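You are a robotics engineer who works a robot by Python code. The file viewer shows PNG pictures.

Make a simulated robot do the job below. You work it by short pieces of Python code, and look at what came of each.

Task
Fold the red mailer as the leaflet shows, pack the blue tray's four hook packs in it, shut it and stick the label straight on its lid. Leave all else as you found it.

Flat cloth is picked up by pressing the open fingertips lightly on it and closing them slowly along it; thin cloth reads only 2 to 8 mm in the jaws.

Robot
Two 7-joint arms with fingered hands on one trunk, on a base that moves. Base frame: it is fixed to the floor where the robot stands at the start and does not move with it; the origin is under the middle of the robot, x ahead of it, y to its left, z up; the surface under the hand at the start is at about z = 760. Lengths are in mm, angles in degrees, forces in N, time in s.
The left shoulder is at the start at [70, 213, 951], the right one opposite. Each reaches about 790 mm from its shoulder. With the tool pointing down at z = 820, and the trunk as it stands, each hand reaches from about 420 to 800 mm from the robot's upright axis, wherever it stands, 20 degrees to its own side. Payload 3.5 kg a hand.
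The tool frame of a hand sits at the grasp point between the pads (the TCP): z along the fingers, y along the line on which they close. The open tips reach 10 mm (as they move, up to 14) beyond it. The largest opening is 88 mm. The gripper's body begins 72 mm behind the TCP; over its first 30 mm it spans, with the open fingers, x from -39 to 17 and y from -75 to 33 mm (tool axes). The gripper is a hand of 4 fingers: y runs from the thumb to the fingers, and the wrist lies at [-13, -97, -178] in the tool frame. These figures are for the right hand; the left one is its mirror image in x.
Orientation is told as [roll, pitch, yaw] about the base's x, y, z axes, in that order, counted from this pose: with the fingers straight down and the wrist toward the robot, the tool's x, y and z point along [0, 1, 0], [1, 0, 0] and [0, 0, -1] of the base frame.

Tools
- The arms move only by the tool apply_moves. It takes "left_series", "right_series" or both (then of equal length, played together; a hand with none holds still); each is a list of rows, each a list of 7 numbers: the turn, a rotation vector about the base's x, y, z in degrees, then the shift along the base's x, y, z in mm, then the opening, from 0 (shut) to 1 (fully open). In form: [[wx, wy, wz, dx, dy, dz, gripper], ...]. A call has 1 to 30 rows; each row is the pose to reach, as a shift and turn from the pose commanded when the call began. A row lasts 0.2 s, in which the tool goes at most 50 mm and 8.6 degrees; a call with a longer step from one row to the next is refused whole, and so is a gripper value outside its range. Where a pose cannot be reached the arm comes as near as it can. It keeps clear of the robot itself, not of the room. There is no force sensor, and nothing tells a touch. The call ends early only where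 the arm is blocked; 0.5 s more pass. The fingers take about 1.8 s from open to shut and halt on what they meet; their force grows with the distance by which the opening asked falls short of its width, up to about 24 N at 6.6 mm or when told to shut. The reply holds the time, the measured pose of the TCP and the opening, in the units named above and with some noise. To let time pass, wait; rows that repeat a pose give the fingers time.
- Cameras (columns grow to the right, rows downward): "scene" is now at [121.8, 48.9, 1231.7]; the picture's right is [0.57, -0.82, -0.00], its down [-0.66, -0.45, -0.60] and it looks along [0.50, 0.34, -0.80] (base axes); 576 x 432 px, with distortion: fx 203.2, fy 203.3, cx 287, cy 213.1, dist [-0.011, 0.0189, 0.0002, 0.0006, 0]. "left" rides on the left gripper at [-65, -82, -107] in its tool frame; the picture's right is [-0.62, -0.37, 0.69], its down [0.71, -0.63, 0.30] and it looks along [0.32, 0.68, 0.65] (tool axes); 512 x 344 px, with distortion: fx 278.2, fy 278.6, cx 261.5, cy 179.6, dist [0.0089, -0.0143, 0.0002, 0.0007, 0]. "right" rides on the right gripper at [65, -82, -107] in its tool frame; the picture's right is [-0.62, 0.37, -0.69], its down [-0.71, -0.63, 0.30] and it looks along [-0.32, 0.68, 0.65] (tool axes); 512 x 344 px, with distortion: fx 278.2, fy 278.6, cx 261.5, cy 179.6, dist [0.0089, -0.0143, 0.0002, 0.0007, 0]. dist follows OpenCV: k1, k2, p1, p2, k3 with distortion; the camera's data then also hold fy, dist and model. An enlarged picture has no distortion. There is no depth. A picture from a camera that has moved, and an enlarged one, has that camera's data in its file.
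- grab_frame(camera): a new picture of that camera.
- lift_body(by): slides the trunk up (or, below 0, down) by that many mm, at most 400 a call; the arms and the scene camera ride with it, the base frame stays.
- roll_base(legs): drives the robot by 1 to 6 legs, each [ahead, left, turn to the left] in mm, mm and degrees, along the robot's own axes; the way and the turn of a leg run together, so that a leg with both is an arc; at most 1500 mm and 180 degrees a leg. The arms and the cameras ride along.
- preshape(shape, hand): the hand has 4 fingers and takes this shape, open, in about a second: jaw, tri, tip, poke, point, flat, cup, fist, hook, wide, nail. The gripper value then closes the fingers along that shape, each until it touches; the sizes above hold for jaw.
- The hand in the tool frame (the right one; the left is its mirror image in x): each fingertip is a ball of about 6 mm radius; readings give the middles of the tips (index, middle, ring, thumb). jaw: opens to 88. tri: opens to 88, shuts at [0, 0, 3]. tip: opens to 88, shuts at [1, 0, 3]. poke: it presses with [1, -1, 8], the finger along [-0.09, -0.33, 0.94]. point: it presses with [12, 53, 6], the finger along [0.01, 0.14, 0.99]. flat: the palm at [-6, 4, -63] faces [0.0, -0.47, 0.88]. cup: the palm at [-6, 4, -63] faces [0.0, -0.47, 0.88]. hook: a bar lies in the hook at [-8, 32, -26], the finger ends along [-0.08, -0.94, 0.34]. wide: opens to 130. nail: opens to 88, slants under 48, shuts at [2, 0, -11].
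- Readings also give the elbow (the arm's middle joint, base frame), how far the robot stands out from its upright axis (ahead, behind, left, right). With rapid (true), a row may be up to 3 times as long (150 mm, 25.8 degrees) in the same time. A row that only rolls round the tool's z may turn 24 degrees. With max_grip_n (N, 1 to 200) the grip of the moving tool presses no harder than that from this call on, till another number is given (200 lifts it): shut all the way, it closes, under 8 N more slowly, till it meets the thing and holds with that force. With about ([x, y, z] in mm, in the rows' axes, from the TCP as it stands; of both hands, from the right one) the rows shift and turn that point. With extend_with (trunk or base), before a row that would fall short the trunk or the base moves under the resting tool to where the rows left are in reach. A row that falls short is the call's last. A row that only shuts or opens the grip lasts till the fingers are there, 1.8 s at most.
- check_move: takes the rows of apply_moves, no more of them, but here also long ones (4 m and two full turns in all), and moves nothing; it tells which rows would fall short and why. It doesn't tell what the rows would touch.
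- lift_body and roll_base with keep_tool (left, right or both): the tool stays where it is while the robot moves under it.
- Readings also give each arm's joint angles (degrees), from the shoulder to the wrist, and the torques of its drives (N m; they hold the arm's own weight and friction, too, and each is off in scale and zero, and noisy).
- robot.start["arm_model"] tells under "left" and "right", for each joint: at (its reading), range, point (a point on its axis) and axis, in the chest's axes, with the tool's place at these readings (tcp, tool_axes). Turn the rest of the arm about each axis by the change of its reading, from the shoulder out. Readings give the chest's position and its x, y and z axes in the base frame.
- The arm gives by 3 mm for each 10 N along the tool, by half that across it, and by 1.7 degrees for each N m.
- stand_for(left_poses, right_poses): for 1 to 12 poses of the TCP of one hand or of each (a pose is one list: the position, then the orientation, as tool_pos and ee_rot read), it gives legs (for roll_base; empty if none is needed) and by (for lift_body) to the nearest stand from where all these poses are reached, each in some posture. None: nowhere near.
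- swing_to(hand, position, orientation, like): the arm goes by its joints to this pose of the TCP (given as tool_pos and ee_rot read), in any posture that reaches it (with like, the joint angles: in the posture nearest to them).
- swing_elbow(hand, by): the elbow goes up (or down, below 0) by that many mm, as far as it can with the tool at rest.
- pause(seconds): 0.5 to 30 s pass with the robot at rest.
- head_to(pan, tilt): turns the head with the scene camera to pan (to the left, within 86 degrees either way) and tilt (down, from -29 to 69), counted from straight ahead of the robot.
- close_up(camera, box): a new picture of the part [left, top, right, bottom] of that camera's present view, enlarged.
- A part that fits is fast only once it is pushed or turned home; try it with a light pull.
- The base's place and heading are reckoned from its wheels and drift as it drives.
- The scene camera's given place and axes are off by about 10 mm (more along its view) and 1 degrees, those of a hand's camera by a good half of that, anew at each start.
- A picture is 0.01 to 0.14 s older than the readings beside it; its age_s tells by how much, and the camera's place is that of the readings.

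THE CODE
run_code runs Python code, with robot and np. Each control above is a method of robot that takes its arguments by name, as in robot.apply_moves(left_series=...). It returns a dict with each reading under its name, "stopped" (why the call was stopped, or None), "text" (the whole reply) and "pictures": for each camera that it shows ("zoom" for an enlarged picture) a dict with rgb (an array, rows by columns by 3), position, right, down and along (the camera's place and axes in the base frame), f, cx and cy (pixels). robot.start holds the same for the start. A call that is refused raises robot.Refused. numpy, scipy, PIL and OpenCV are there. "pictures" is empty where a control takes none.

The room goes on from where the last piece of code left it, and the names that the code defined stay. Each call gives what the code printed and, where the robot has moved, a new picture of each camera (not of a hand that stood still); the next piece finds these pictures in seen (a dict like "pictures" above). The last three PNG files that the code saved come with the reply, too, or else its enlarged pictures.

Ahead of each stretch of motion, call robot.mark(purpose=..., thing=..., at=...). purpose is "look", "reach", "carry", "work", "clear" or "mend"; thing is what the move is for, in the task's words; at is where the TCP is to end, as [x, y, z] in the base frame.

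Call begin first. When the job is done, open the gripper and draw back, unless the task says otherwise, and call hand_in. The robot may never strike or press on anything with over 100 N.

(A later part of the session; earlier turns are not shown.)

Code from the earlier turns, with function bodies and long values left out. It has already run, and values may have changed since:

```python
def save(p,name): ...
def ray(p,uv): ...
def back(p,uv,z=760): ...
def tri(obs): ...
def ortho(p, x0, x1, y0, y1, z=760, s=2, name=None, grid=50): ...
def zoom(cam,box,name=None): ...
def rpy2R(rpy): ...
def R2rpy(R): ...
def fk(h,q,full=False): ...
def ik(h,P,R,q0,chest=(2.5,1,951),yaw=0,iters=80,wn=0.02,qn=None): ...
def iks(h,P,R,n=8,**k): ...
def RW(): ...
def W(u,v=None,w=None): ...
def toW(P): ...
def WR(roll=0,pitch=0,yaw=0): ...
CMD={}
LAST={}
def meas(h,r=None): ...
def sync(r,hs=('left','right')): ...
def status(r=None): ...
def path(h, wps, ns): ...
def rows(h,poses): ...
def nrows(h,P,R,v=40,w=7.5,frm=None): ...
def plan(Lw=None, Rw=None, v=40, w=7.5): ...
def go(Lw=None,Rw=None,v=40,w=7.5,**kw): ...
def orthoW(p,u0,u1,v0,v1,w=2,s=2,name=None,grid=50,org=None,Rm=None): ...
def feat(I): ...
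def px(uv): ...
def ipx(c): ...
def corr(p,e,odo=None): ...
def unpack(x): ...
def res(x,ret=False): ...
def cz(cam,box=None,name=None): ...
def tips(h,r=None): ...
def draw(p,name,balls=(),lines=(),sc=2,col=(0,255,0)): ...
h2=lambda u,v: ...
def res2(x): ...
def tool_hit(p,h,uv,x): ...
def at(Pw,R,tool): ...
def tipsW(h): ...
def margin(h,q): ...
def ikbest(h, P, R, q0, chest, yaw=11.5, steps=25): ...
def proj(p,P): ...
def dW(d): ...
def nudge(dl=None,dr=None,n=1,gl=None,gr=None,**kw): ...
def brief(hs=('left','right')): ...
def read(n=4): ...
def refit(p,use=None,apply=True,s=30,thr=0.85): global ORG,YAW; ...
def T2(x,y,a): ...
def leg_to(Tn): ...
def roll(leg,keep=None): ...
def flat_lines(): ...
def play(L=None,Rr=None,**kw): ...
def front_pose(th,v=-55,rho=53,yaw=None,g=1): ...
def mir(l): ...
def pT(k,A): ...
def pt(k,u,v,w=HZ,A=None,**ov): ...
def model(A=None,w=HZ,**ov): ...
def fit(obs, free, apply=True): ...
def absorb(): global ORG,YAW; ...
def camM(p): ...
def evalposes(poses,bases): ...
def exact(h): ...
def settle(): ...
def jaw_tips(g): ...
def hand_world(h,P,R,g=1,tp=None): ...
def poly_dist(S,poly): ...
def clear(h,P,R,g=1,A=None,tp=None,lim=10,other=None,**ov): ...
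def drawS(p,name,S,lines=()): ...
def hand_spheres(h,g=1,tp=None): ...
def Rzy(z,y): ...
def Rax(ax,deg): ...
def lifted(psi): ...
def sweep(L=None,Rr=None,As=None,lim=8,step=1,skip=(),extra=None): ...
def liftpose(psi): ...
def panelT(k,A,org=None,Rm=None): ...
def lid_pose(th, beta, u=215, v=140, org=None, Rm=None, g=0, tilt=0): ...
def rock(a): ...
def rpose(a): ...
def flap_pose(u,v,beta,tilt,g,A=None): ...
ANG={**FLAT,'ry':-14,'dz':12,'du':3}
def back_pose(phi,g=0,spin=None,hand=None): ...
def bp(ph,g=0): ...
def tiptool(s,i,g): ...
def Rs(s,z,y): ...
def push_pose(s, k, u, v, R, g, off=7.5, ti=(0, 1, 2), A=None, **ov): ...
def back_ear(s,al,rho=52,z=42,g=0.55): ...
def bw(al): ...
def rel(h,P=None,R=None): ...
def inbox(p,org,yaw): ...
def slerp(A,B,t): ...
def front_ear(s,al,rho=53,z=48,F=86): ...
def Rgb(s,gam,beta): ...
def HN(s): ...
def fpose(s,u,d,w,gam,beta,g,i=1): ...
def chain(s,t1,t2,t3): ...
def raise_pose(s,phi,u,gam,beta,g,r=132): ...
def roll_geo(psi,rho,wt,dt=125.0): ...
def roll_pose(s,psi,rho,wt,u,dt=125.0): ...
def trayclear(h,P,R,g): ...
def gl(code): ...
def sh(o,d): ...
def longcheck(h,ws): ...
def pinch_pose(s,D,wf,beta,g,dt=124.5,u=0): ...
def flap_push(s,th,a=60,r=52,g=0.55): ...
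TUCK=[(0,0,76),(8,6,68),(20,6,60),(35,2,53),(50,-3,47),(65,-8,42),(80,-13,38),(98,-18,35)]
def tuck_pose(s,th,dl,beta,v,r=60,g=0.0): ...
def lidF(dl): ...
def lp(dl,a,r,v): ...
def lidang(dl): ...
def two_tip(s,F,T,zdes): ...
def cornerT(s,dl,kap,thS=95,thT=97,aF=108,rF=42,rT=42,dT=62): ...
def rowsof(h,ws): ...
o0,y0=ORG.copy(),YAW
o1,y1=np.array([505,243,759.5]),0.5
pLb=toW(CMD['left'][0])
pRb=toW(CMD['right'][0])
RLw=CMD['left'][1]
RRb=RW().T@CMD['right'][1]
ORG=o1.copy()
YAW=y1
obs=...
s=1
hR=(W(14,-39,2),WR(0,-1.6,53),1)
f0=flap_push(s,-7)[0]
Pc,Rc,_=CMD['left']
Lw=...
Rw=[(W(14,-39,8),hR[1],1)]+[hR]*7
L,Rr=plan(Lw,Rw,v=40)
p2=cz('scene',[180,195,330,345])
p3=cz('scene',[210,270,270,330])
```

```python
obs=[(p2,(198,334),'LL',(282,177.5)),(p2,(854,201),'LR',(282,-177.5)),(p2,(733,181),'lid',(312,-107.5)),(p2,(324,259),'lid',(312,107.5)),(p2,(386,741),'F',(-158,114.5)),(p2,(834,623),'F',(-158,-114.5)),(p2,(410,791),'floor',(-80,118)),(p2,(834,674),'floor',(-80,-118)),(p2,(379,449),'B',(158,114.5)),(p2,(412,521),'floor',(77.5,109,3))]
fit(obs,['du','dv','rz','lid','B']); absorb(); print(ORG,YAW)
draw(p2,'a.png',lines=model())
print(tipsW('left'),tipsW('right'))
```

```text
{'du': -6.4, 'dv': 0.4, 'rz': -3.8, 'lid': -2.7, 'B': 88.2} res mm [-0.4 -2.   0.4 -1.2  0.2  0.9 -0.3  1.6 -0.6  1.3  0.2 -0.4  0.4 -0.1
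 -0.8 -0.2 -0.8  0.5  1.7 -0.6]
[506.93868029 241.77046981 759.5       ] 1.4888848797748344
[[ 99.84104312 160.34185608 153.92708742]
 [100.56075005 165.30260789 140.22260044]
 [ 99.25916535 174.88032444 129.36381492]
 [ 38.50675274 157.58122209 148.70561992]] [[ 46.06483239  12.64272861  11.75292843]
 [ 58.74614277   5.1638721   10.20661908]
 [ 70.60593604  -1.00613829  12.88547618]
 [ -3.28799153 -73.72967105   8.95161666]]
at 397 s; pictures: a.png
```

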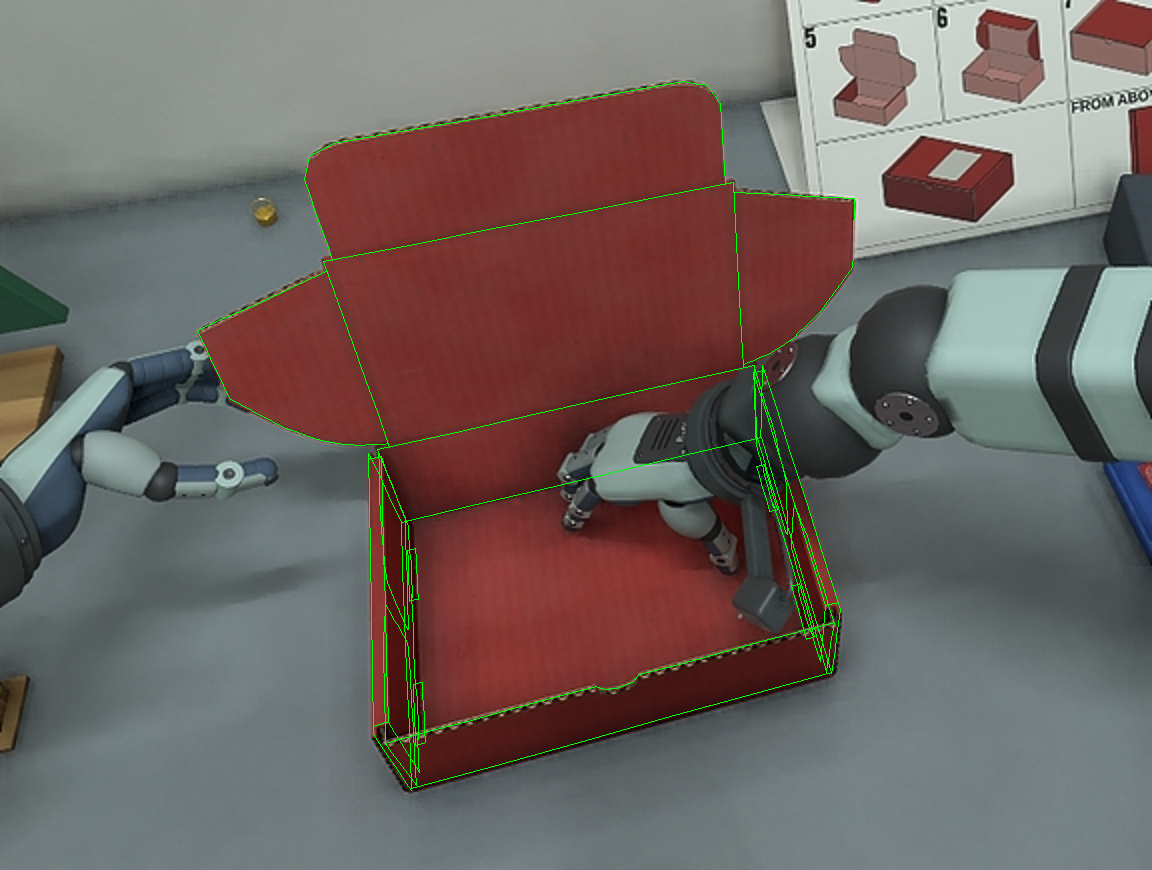

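```python
ANG['B']=86.5; LID0=ANG['lid']=-0.5
Lw=[flap_push(1,t)[0] for t in [0,8,16,26,37,48,60]]
L,Rr=plan(Lw,None,v=18)
robot.mark(purpose='work',thing='left side flap of the lid',at=[float(x) for x in flap_push(1,102)[0][0]])
r=play(L,Rr)
p2=cz('scene',[180,195,330,345]); draw(p2,'a.png',lines=model(**flap_push(1,60)[1]))
```

```text
t 400.4 stopped None chest [1.5, 251.0, 1156.7]
left W [  4.8 148.4 142.2] rpy [-63.6  -1.    1.3] err [-0.3  5.6  0.2] [-0.2 -0.5  0.3] w 48.9 jaw 
   q [38.6, 66.9, 117.6, 109.6, 8.5, -1.1, -43.5] tq [7.78, 4.44, 4.9, 3.85, -0.74, -0.75, -0.06] 
   tips [[-4.4, 31.3, 3.1], [9.3, 28.8, 3.5], [23.1, 30.8, -0.3], [-0.2, -30.9, 3.5]] elb [177.9, 721.0, 1058.0]
right W [ 24.7 -31.6  10.7] rpy [-0.3 -2.  57. ] err [1.8 6.3 8.7] [ 0.2 -0.5  0.2] w 78.4 jaw 
   q [83.8, 24.8, 62.8, 82.5, 20.7, 0.9, -92.3] tq [7.8, -0.24, 0.64, -2.08, 0.62, 0.64, 0.11] 
   tips [[5.6, 48.5, 1.2], [-10.1, 50.3, 3.8], [-23.7, 49.7, -0.6], [-1.0, -50.2, -0.5]] elb [339.8, -72.0, 1115.0]
at 401 s; pictures: scene, left, a.png
```

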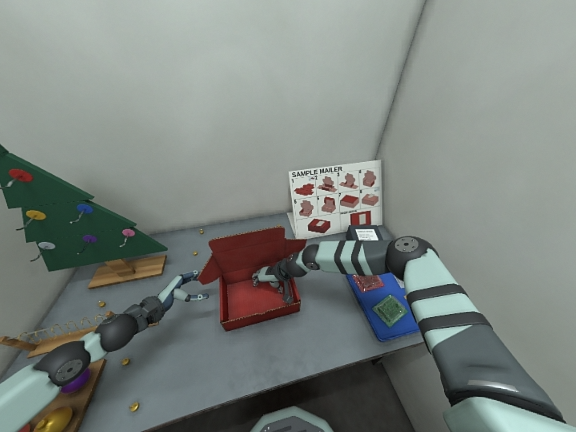

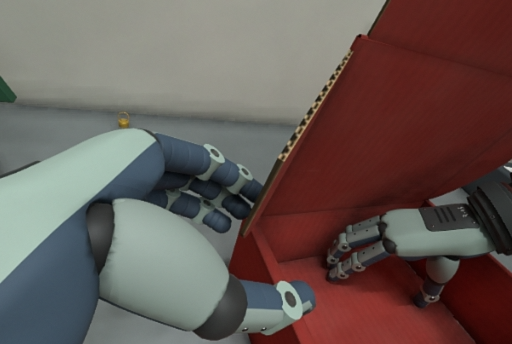

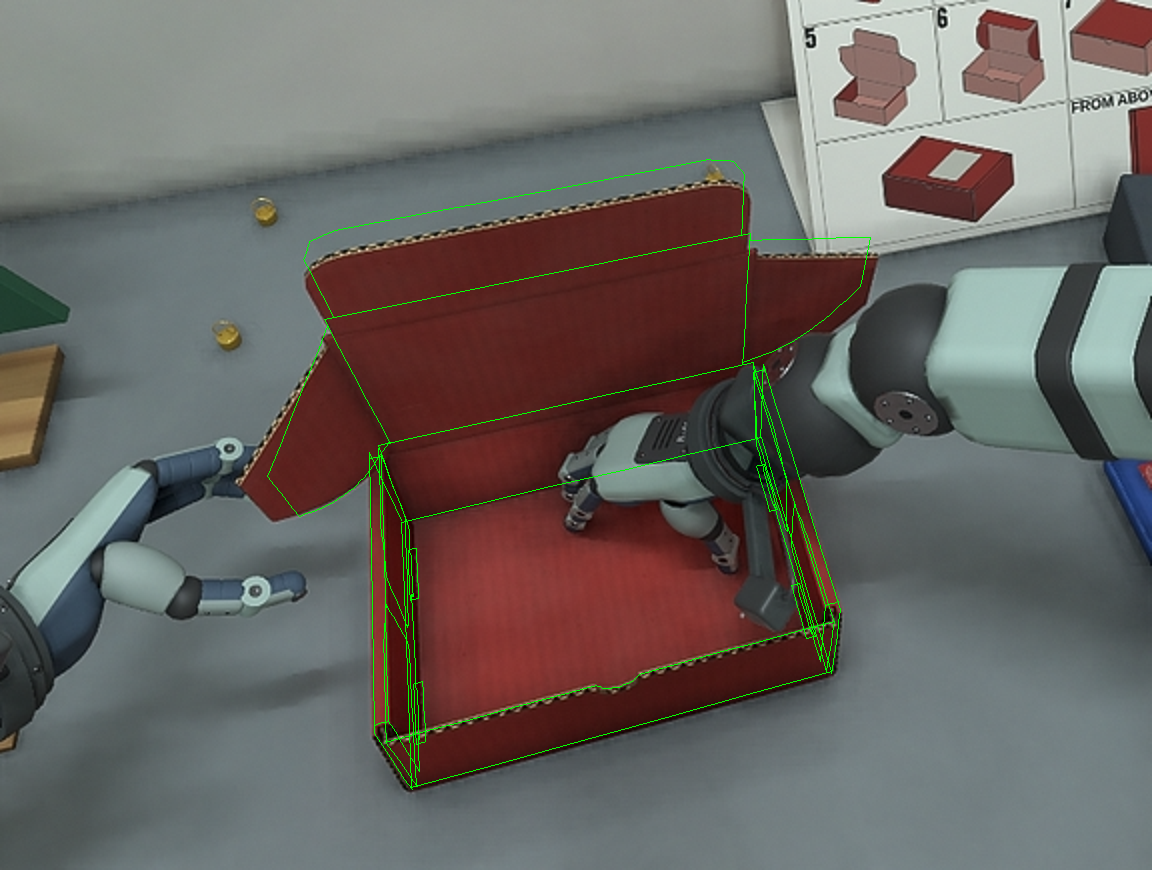

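```python
offL=RW()@np.array([0,-5.,0])
Lw=[sh(flap_push(1,t)[0],offL) for t in [66,76,86,95,103,103]]
L,Rr=plan(Lw,None,v=18)
r=play(L,Rr)
p2=cz('scene',[180,195,330,345]); draw(p2,'a.png',lines=model(**flap_push(1,103)[1]))
```

```text
t 405.0 stopped None chest [2.4, 250.9, 1158.3]
left W [ -0.8 107.9 151. ] rpy [-62.9  -0.7   1.4] err [-0.7  5.   1.4] [-0.2 -0.1  0.3] w 48.2 jaw 
   q [38.9, 62.4, 119.0, 113.5, 11.4, 7.4, -43.5] tq [9.69, 3.57, 5.76, 3.8, -1.19, -0.66, -0.05] 
   tips [[-5.1, 28.4, 2.6], [8.8, 29.8, 3.3], [23.1, 30.8, -0.3], [-0.2, -30.9, 3.5]] elb [193.0, 707.7, 1042.4]
right W [ 24.7 -31.9  10.9] rpy [-0.5 -1.8 57.3] err [1.7 6.  8.9] [-0.1 -0.5  0.5] w 78.3 jaw 
   q [83.8, 24.6, 62.7, 82.3, 20.8, 0.8, -92.6] tq [6.68, 0.39, 1.03, -1.74, 0.45, 0.75, 0.18] 
   tips [[5.6, 48.5, 1.2], [-8.6, 49.5, 2.6], [-24.7, 50.5, -0.1], [0.1, -49.5, 1.1]] elb [337.1, -70.4, 1116.1]
at 406 s; pictures: scene, left, a.png
```

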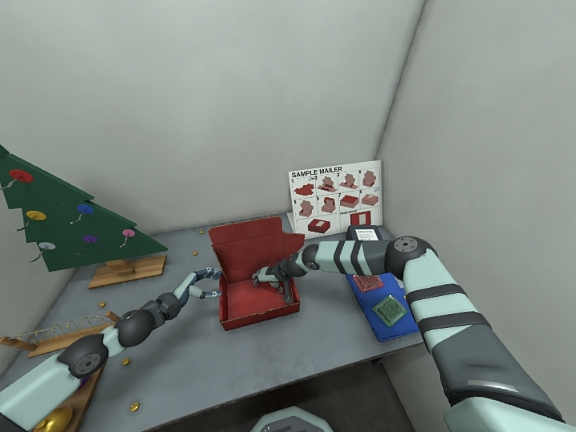

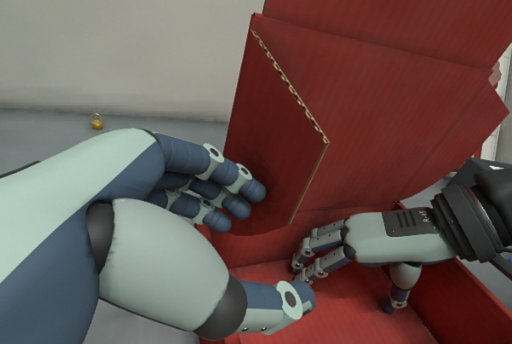

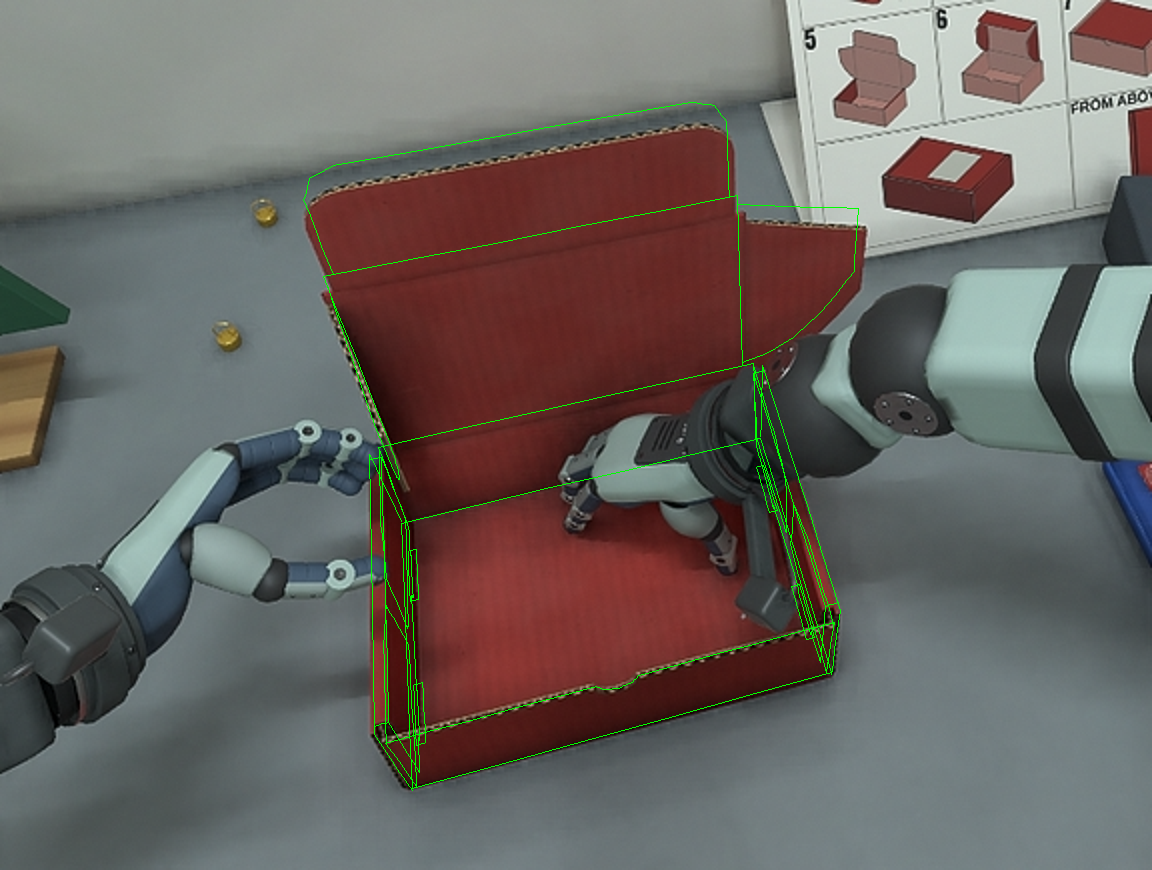

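```python
ANG['LL']=66; LID0=ANG['lid']=3
t0=tuck_pose(1,0,0,76,50,r=92,g=0.45)[0]; Pc,Rc,_=CMD['left']
Lw=[(W(0,135,151),Rc,0.55),(W(6,168,160),Rc,0.55),(W(22,178,235),slerp(Rc,t0[1],0.1),0.5),(W(50,135,325),slerp(Rc,t0[1],0.45),0.45),(W(72,80,340),slerp(Rc,t0[1],0.82),0.45),t0]
L,Rr=plan(Lw,None,v=42); sweep(L[2:],None,lim=20)
longcheck('left',Lw+[tuck_pose(1,*a,50)[0] for a in TUCK])
for th,dl,b in TUCK:
    o,A_=tuck_pose(1,th,dl,b,50); print(th,clear('left',*o,lim=60,other=hand_world('right',*CMD['right']),**A_).get('other'))
```

```text
11 rows; closest (mm,row): {'r floor:tip': (-7, 0), 'r floor:finger': (16, 0), 'r F:cam': (12, 0), 'r B:tip': (2, 0), 'r B:finger': (4, 0), 'r B:palm': (16, 0), 'r lid:palm': (18, 0), 'r SR:wrist': (17, 0), 'r PR:wrist': (17, 0), 'r IR:wrist': (17, 0), 'r table:tip': (-6, 0), 'r table:finger': (19, 0)}
left hand would fall short: row 12, 13, 14 (row 12: the arm would meet the robot's body; short by 4.0 mm and 2.0 degrees; another posture of the arm reaches the last pose; with extend_with the robot looks for a place from which the rows are in reach)
left fingertips at the last pose, as now bent (base frame): [[597.0, 294.0, 1022.0], [596.0, 307.0, 1023.0], [594.0, 321.0, 1025.0], [562.0, 297.0, 972.0]]
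0 None
8 None
20 None
35 None
50 None
65 None
80 None
98 None
at 408 s; pictures: scene
```

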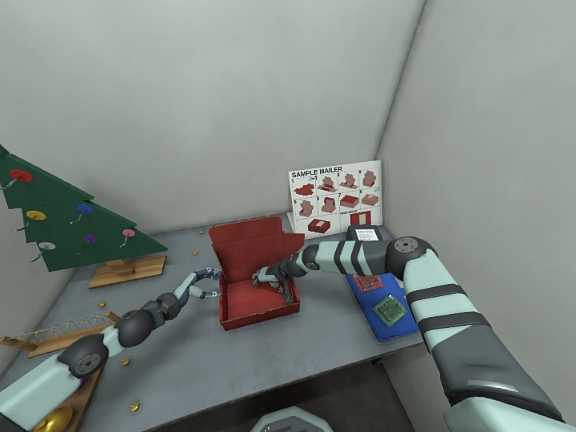

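```python
def hdist(A,B): return float((np.linalg.norm(A[:,None,:3]-B[None,:,:3],axis=2)-A[:,None,3]-B[None,:,3]).min())
HR=hand_world('right',*meas('right')[:2],1)
for v_ in [50,80]:
  for TK in [TUCK,[(0,0,80),(8,6,72),(20,6,65),(35,0,58),(50,-7,53),(65,-13,49),(80,-19,46),(98,-25,43)]]:
    print(v_,[round(hdist(hand_world('left',*tuck_pose(1,*a,v_)[0]),HR)) for a in TK])
    longcheck('left',Lw+[tuck_pose(1,*a,v_)[0] for a in TK])
```

```text
50 [166, 155, 143, 128, 112, 96, 80, 66]
left hand would fall short: row 12, 13, 14 (row 12: the arm would meet the robot's body; short by 4.0 mm and 2.0 degrees; another posture of the arm reaches the last pose; with extend_with the robot looks for a place from which the rows are in reach)
left fingertips at the last pose, as now bent (base frame): [[597.0, 293.0, 1023.0], [596.0, 307.0, 1023.0], [594.0, 321.0, 1025.0], [562.0, 297.0, 972.0]]
50 [173, 162, 151, 134, 117, 101, 85, 68]
every row is in reach
left fingertips at the last pose, as now bent (base frame): [[619.0, 294.0, 1020.0], [619.0, 307.0, 1020.0], [617.0, 321.0, 1023.0], [578.0, 298.0, 975.0]]
80 [182, 171, 160, 147, 132, 117, 104, 92]
left hand would fall short: row 13, 14 (row 13: the arm would meet the robot's body; short by 17.0 mm and 5.0 degrees; another posture of the arm reaches the last pose; with extend_with the robot looks for a place from which the rows are in reach)
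left fingertips at the last pose, as now bent (base frame): [[596.0, 323.0, 1023.0], [595.0, 337.0, 1023.0], [593.0, 351.0, 1025.0], [561.0, 327.0, 972.0]]
80 [188, 177, 167, 152, 137, 122, 108, 93]
every row is in reach
left fingertips at the last pose, as now bent (base frame): [[618.0, 324.0, 1020.0], [618.0, 337.0, 1020.0], [616.0, 351.0, 1023.0], [577.0, 328.0, 975.0]]
at 412 s; pictures: scene
```

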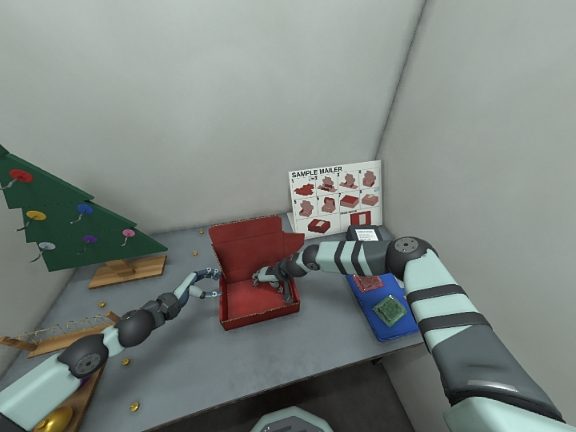

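```python
TUCK=[(0,0,80),(8,6,72),(20,6,65),(35,0,58),(50,-7,53),(65,-13,49),(80,-19,46),(96,-24,43)]
t0=tuck_pose(1,0,0,80,50,r=92,g=0.45)[0]
Lw=[(W(0,135,151),Rc,0.55),(W(6,168,160),Rc,0.55),(W(22,178,235),slerp(Rc,t0[1],0.1),0.5),(W(50,135,325),slerp(Rc,t0[1],0.45),0.45),(W(72,80,340),slerp(Rc,t0[1],0.82),0.45),t0]
L,Rr=plan(Lw,None,v=42)
robot.mark(purpose='reach',thing='tuck flap of the lid',at=[float(x) for x in tuck_pose(1,0,0,80,50)[0][0]])
r=play(L,Rr)
p2=cz('scene',[180,195,330,345]); draw(p2,'a.png',lines=model())
pl=cz('left'); draw(pl,'b.png',lines=model())
```

```text
t 416.8 stopped None chest [2.3, 250.5, 1156.3]
left W [ 85.4  53.1 330.3] rpy [ -0.1 -10.1   0. ] err [-0.1  3.1  1. ] [-0.1 -0.1 -0. ] w 39.7 jaw 
   q [118.5, 17.3, 82.3, 89.6, 78.3, 18.3, -16.1] tq [13.94, 1.05, 4.95, -2.56, -0.41, 0.52, 0.02] 
   tips [[-4.7, 25.6, 3.2], [8.8, 25.6, 2.7], [23.1, 25.4, -0.2], [-0.2, -26.1, 3.4]] elb [335.2, 518.3, 1289.9]
right W [ 24.1 -31.9  10.9] rpy [-0.2 -1.8 57.1] err [1.1 6.  8.9] [ 0.1 -0.3  0.3] w 77.1 jaw 
   q [83.9, 24.7, 62.8, 82.5, 20.9, 0.8, -92.3] tq [7.7, 0.08, 0.18, -1.72, 1.04, 0.56, 0.12] 
   tips [[5.6, 48.5, 1.2], [-8.6, 49.5, 2.6], [-23.3, 48.9, -0.3], [1.0, -49.8, 0.6]] elb [339.4, -69.7, 1113.4]
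at 419 s; pictures: scene, left, a.png, b.png
```

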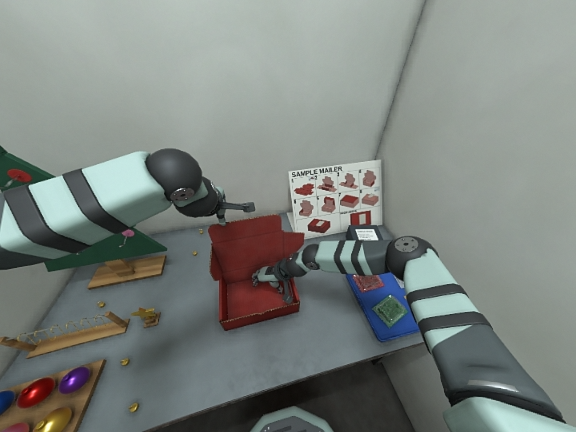

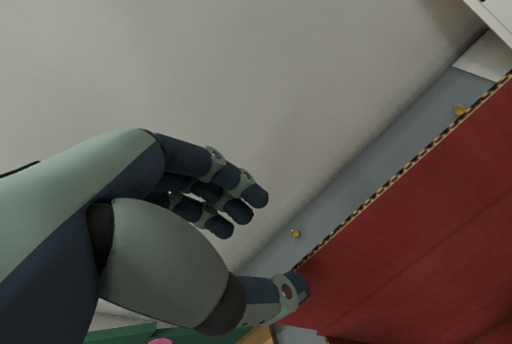

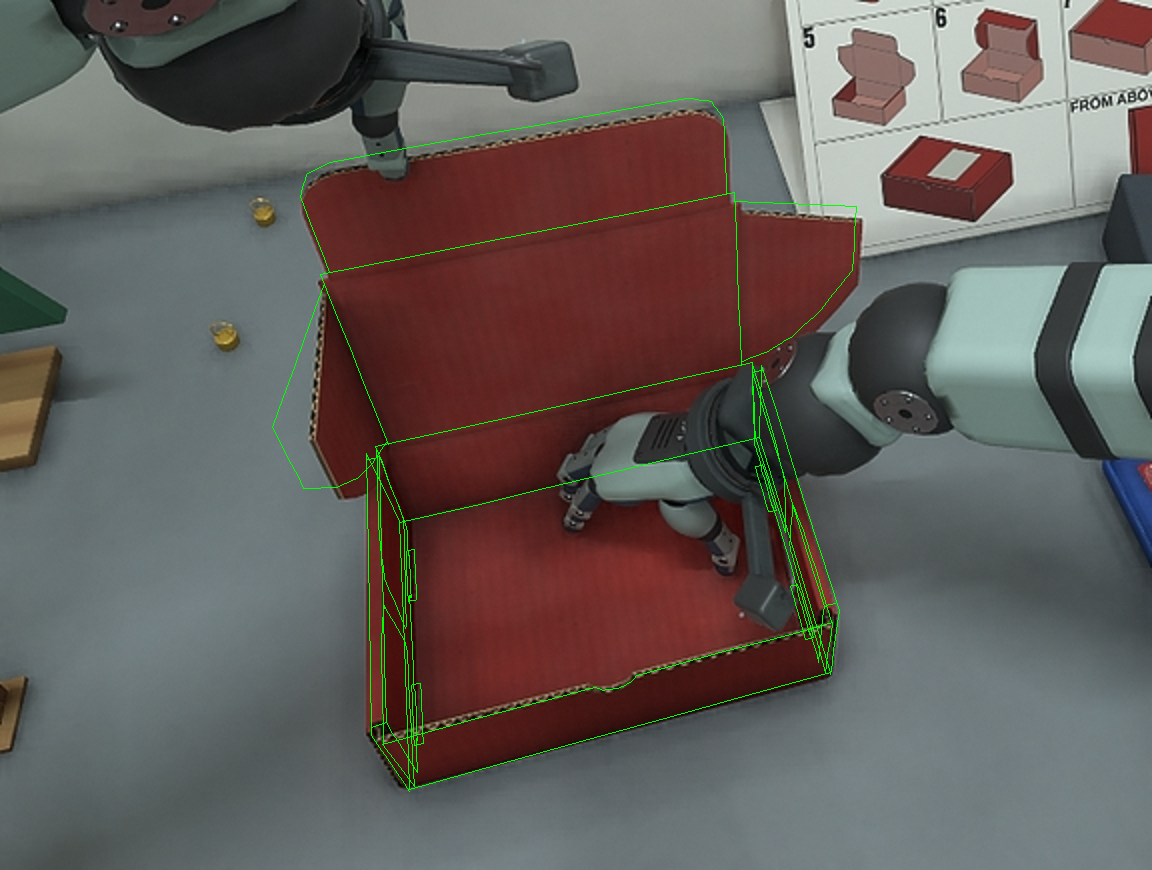

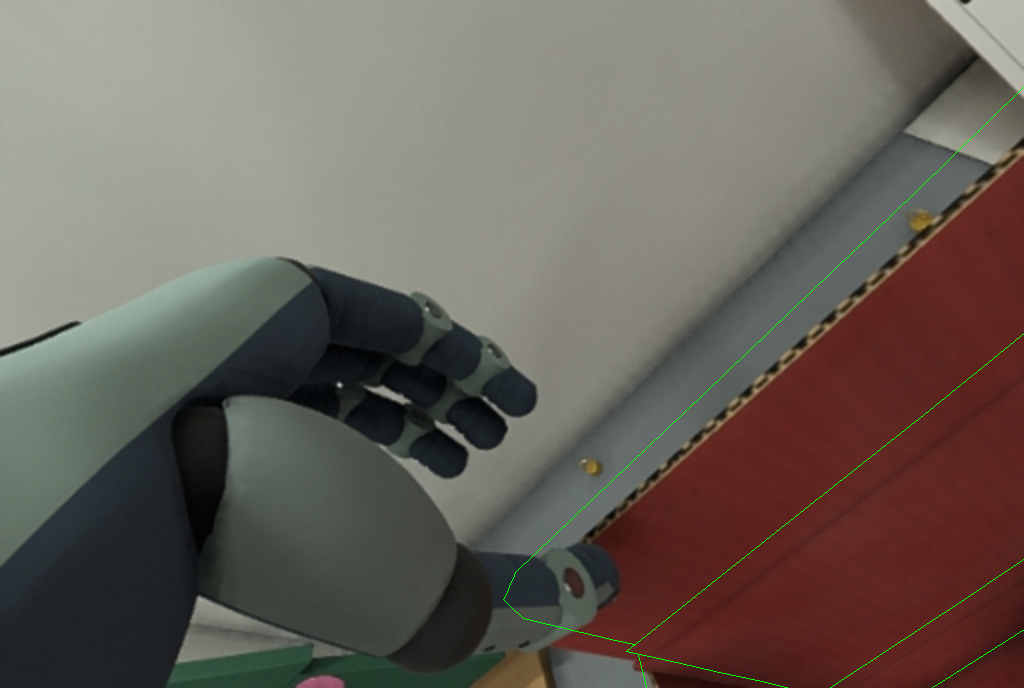

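```python
fit([(p2,(313,440),'LL',(282,177.5)),(p2,(340,497),'LL',(227,177.5)),(p2,(862,221),'LR',(282,-177.5)),(p2,(737,204),'lid',(312,-107.5)),(p2,(320,281),'lid',(312,107.5)),(p2,(690,110),'T',(385,-85))],['LL','lid'])
LID0=ANG['lid']
for th,dl,b in TUCK:
    o,A_=tuck_pose(1,th,dl,b,50); print(th,np.round(toW(o[0])))
draw(pl,'b.png',lines=model())
```

```text
{'LL': 81.0, 'lid': 5.5} res mm [-0.4  0.7  0.5  0.4 -1.4 -4.3  0.5 -1.1  0.3  1.9  0.6  0.8]
0 [ 76.  50. 297.]
8 [ 45.  50. 293.]
20 [ 33.  50. 289.]
35 [ 41.  50. 285.]
50 [ 53.  50. 279.]
65 [ 63.  50. 269.]
80 [ 73.  50. 257.]
96 [ 82.  50. 242.]
at 419 s; pictures: b.png
```

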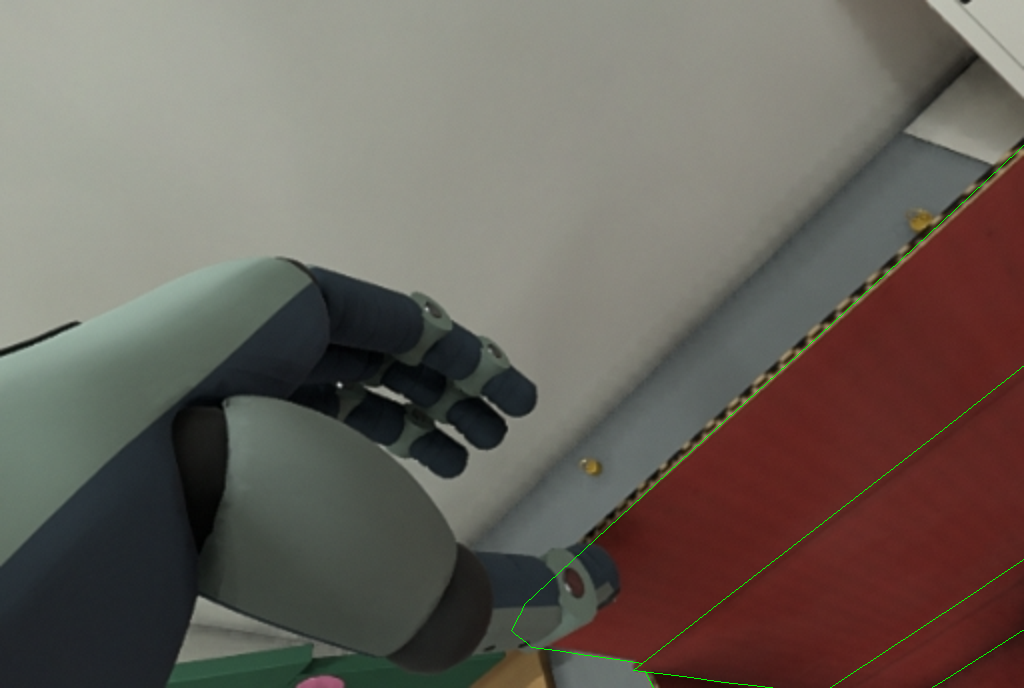

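```python
TUCK=[(0,0,80),(8,5,72),(20,4,65),(35,-2,58),(50,-9,53),(65,-15,49),(80,-21,46),(95,-26,43)]
offL=RW()@np.array([0,0,-1.])
a_=tuck_pose(1,0,0,80,50,r=75,g=0.35)[0]; b_=tuck_pose(1,0,0,80,50,r=58,g=0.2)[0]; c_=tuck_pose(1,0,0,80,50,r=58,g=0.0)[0]
L,Rr=plan([sh(x,offL) for x in [a_,b_,c_]],None,v=25)
r=play(L,Rr,quiet=True)
Lw=[sh(tuck_pose(1,*a,50,r=58)[0],offL) for a in TUCK[1:4]]
L,Rr=plan(Lw,None,v=12,w=5)
robot.mark(purpose='work',thing='tuck flap of the lid',at=[float(x) for x in tuck_pose(1,*TUCK[-1],50,r=58)[0][0]])
r=play(L,Rr)
A_=tuck_pose(1,*TUCK[3],50)[1]
p2=cz('scene',[180,195,330,345]); draw(p2,'a.png',lines=model(**A_))
pl=cz('left'); draw(pl,'b.png',lines=model(**A_))
```

```text
t 426.1 stopped None chest [1.6, 249.2, 1156.9]
left W [ 50.   53.3 290.7] rpy [ -0.  -32.4  -0.4] err [1.1 3.3 7.3] [-0.  -0.4 -0.4] w 0.3 jaw 
   q [129.4, 7.2, 56.3, 117.3, 73.0, 42.4, 24.2] tq [9.74, 1.27, 2.49, -1.8, 0.51, -0.4, 0.1] 
   tips [[-5.7, 3.8, 2.6], [9.8, 5.4, 2.6], [23.2, 6.6, 0.1], [-0.5, -4.3, 0.6]] elb [314.2, 471.9, 1330.9]
right W [ 23.9 -32.4  11.1] rpy [-0.2 -1.8 56.9] err [0.9 5.5 9.1] [ 0.1 -0.3  0.1] w 76.4 jaw 
   q [83.9, 24.5, 62.8, 82.2, 21.1, 0.8, -92.1] tq [6.69, 0.5, 0.02, -0.71, 0.78, 0.46, 0.07] 
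   tips [[5.6, 48.5, 1.2], [-8.9, 51.5, 3.0], [-23.1, 50.1, -0.3], [1.1, -48.6, -0.9]] elb [338.0, -69.7, 1116.2]
at 428 s; pictures: scene, left, a.png, b.png
```

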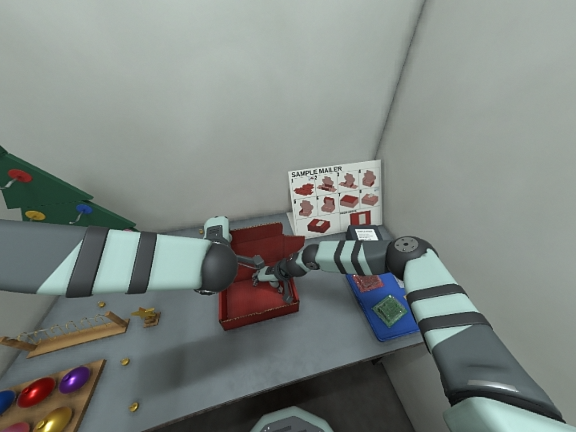

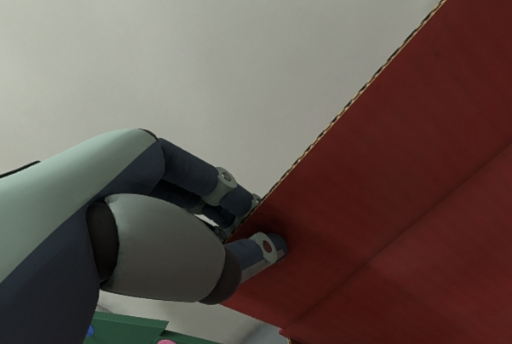

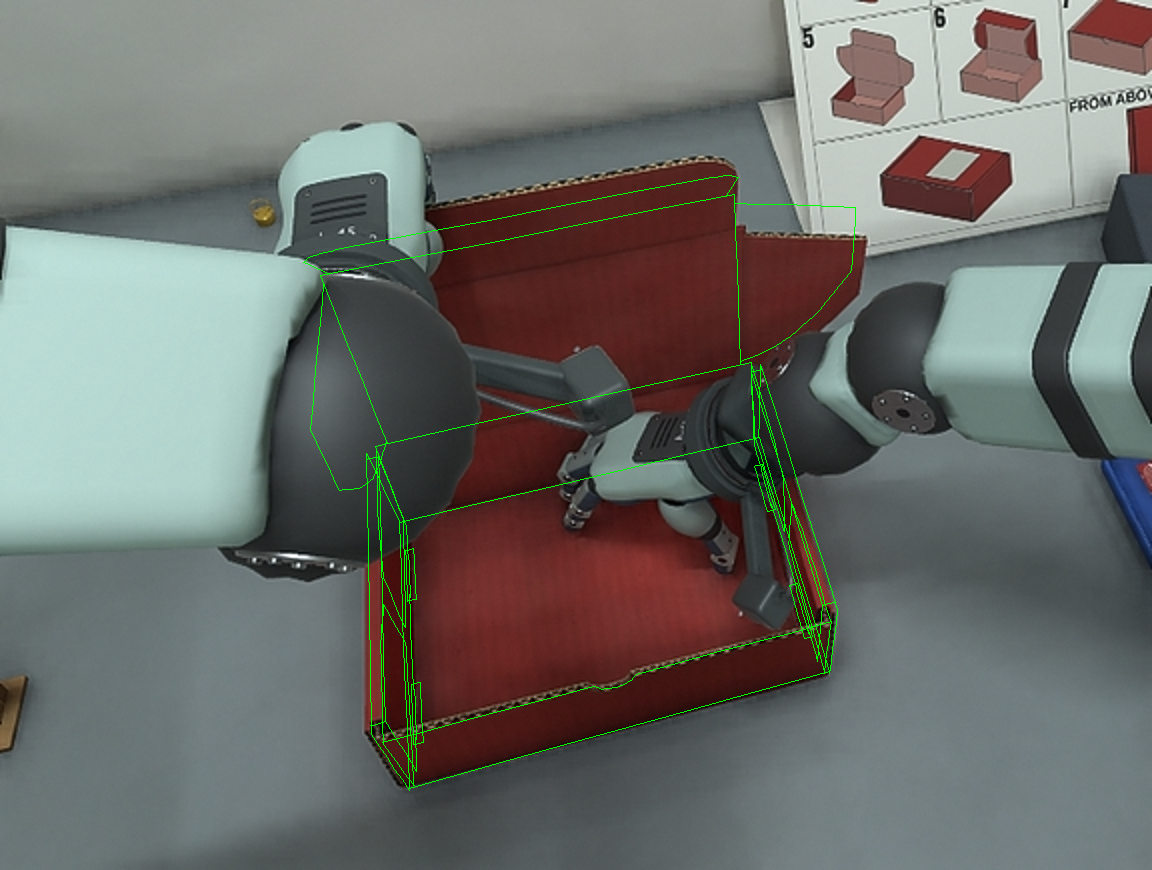

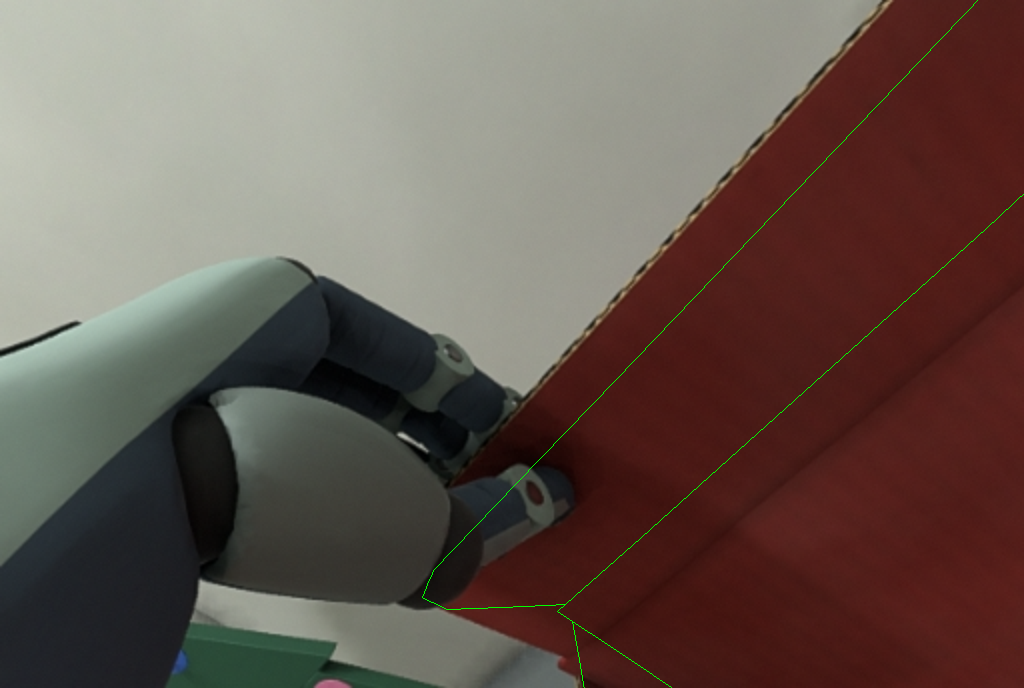

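```python
ANG['T']=13; ANG['lid']=10
fit([(p2,(866,238),'LR',(282,-177.5)),(p2,(745,227),'lid',(312,-107.5)),(p2,(705,158),'T',(385,-85)),(pl,(563,660),'lid',(312,107.5))],['T','lid'])
draw(pl,'b.png',lines=model())
def onT(h):
    P,R=meas(h)[:2]; c=toW(P+R@np.array([0,0,3.])); H=pt('T',312,c[1]); E=pt('T',313,c[1])-H
    return round(float((c-H)@E),1), round(float(np.linalg.norm(np.cross(c-H,E))),1)
print(onT('left'))
```

```text
{'T': 4.8, 'lid': 11.7} res mm [-0.2 -3.7 -0.3 -0.7 -0.5  0.1 -0.4  3. ]
(56.3, 2.4)
at 428 s; pictures: b.png
```

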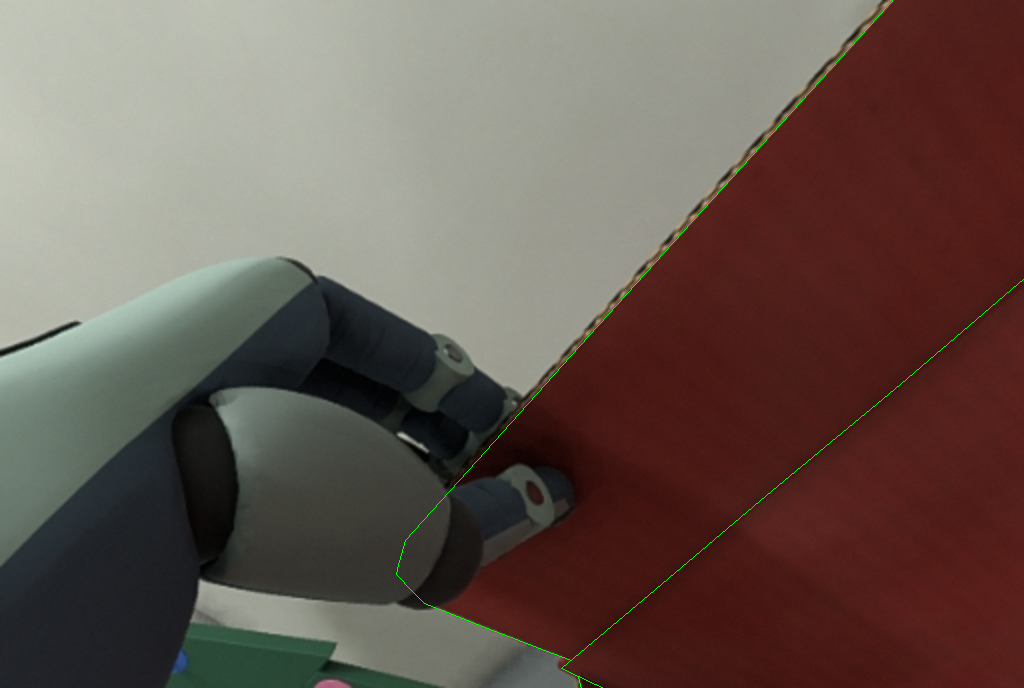

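```python
TK=[(33,3,53),(35,3,47),(42,0,44),(52,-6,43)]
Lw=[sh(tuck_pose(1,*a,50,r=57)[0],offL) for a in TK]
longcheck('left',Lw)
L,Rr=plan(Lw,None,v=10,w=4)
r=play(L,Rr)
A_=tuck_pose(1,*TK[-1],50)[1]
p2=cz('scene',[180,195,330,345]); draw(p2,'a.png',lines=model(**A_))
pl=cz('left'); draw(pl,'b.png',lines=model(**A_))
```

```text
left hand would fall short: row 3, 4 (row 3: the arm would meet the robot's body; short by 3.0 mm and 2.0 degrees; another posture of the arm reaches the last pose; with extend_with the robot looks for a place from which the rows are in reach)
left fingertips at the last pose, as now bent (base frame): [[561.0, 293.0, 1035.0], [561.0, 304.0, 1035.0], [559.0, 320.0, 1038.0], [553.0, 296.0, 1029.0]]
t 432.2 stopped None chest [1.2, 249.7, 1156.9]
left W [ 34.9  53.2 284.3] rpy [  0.1 -45.1  -0.8] err [-15.1   3.2  11.2] [ 0.1  1.9 -0.7] w 0.4 jaw 
   q [133.6, -16.7, 39.8, 122.8, 83.6, 48.0, 64.1] tq [7.24, 2.63, 1.23, -1.11, -0.24, -0.41, 0.02] 
   tips [[-3.5, 5.4, 2.9], [6.3, 4.5, 3.3], [23.5, 6.3, -1.0], [-0.5, -4.3, 0.6]] elb [289.3, 353.7, 1331.0]
right W [ 24.1 -32.2  11. ] rpy [-0.3 -1.8 57. ] err [1.1 5.7 9. ] [ 0.  -0.4  0.2] w 76.4 jaw 
   q [83.8, 24.3, 62.8, 81.9, 21.1, 0.7, -92.0] tq [6.41, 0.95, 0.4, -0.58, 0.9, 0.38, 0.02] 
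   tips [[5.6, 48.5, 1.2], [-10.3, 50.2, 3.3], [-22.4, 51.0, 0.4], [1.1, -48.6, -0.9]] elb [339.8, -68.7, 1114.2]
NOTE ["left hand out of reach, approached as far as the arm can: row 6 (row 6: the arm would meet the robot's body; short by 9.0 mm and 2.0 degrees)"]
at 434 s; pictures: scene, left, a.png, b.png
```

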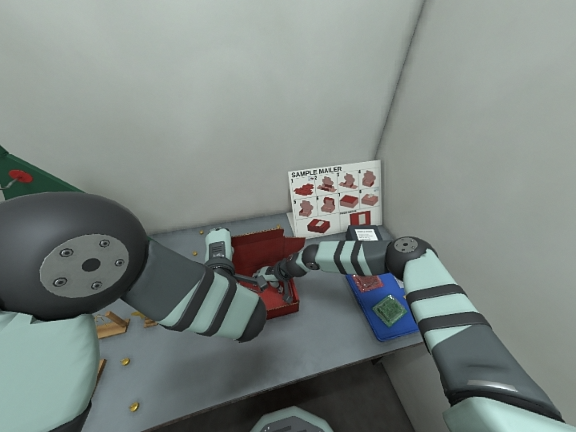

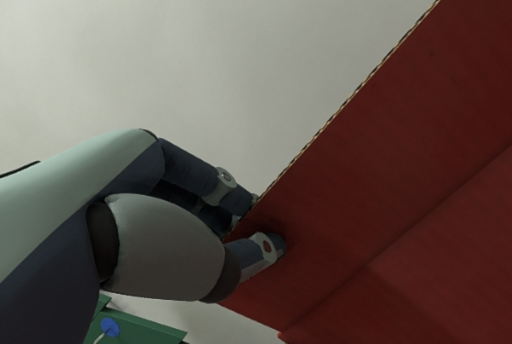

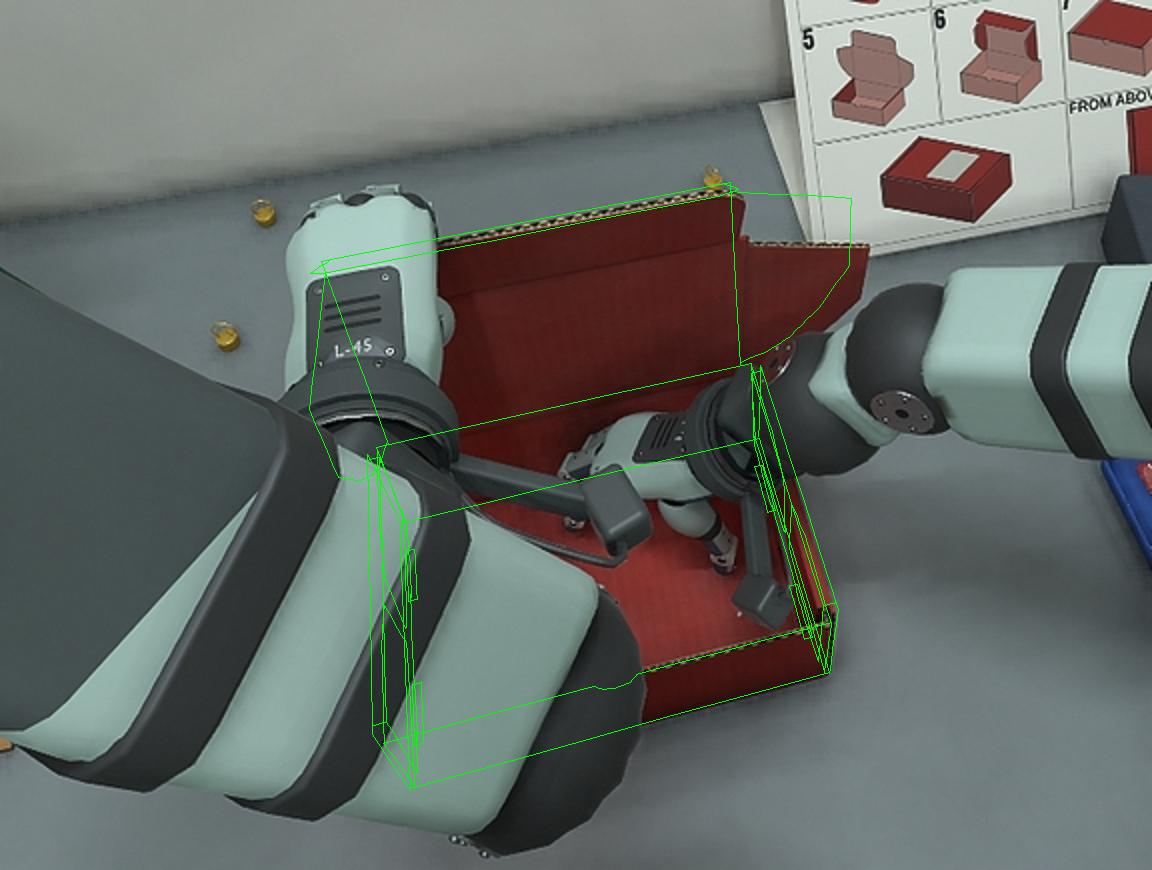

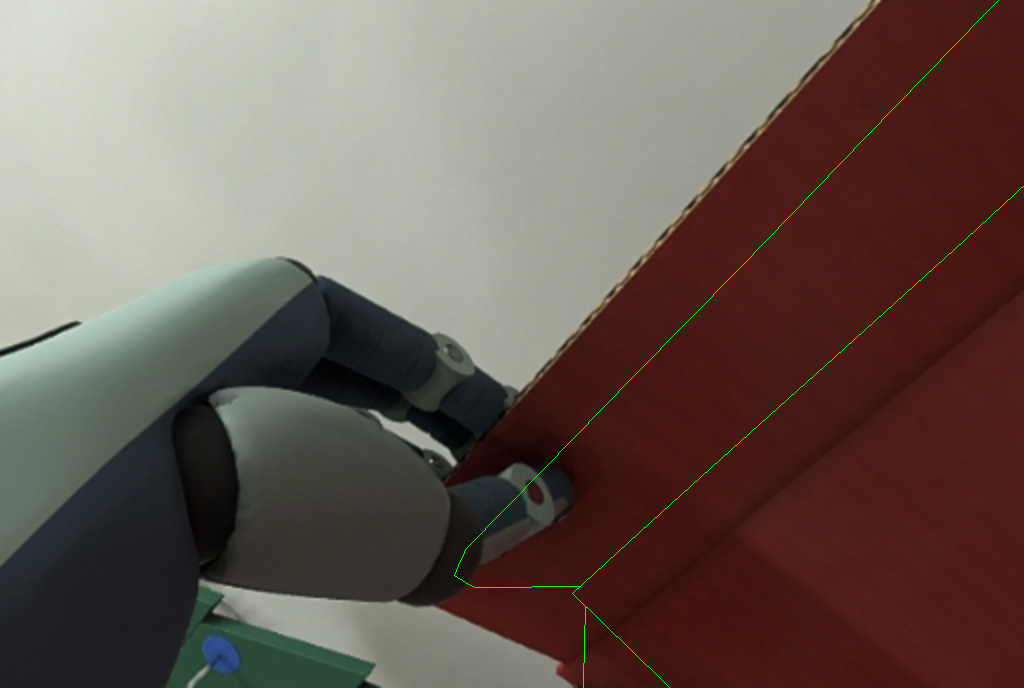

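```python
fit([(p2,(869,245),'LR',(282,-177.5)),(p2,(747,237),'lid',(312,-107.5)),(p2,(715,189),'T',(385,-85)),(pl,(560,667),'lid',(312,107.5)),(pl,(440,604),'T',(367,103))],['T','lid'])
print(onT('left'))
draw(pl,'b.png',lines=model())
print(LAST['r']['text'][:900])
import inspect
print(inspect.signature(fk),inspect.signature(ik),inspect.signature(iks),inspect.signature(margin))
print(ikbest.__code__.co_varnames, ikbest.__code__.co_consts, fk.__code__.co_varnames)
```

```text
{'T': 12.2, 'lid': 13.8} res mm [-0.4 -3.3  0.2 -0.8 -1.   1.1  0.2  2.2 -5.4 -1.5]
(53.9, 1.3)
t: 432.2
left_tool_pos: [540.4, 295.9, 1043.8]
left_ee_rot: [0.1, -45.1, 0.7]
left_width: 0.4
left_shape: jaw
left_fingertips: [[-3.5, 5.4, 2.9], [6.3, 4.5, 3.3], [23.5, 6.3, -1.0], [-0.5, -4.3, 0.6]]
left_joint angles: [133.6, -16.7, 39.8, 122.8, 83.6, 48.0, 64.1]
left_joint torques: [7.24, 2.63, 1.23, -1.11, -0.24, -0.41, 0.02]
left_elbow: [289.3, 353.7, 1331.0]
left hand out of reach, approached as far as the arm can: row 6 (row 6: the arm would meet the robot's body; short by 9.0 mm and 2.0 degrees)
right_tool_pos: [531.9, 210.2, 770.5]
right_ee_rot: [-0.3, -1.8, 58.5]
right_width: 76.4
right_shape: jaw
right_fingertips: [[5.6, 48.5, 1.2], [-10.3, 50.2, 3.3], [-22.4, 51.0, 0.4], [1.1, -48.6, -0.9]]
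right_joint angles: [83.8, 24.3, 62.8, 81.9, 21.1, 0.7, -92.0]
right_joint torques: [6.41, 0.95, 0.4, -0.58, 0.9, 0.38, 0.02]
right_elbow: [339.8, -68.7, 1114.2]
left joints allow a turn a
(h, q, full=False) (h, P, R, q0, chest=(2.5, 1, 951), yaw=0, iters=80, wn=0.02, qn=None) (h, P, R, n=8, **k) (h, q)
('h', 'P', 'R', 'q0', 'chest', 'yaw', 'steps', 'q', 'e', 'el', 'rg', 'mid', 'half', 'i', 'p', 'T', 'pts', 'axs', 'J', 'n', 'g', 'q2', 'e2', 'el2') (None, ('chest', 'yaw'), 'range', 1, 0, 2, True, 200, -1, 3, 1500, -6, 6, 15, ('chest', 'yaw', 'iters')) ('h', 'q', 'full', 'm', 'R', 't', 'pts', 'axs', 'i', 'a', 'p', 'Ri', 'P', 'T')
at 434 s; pictures: b.png
```

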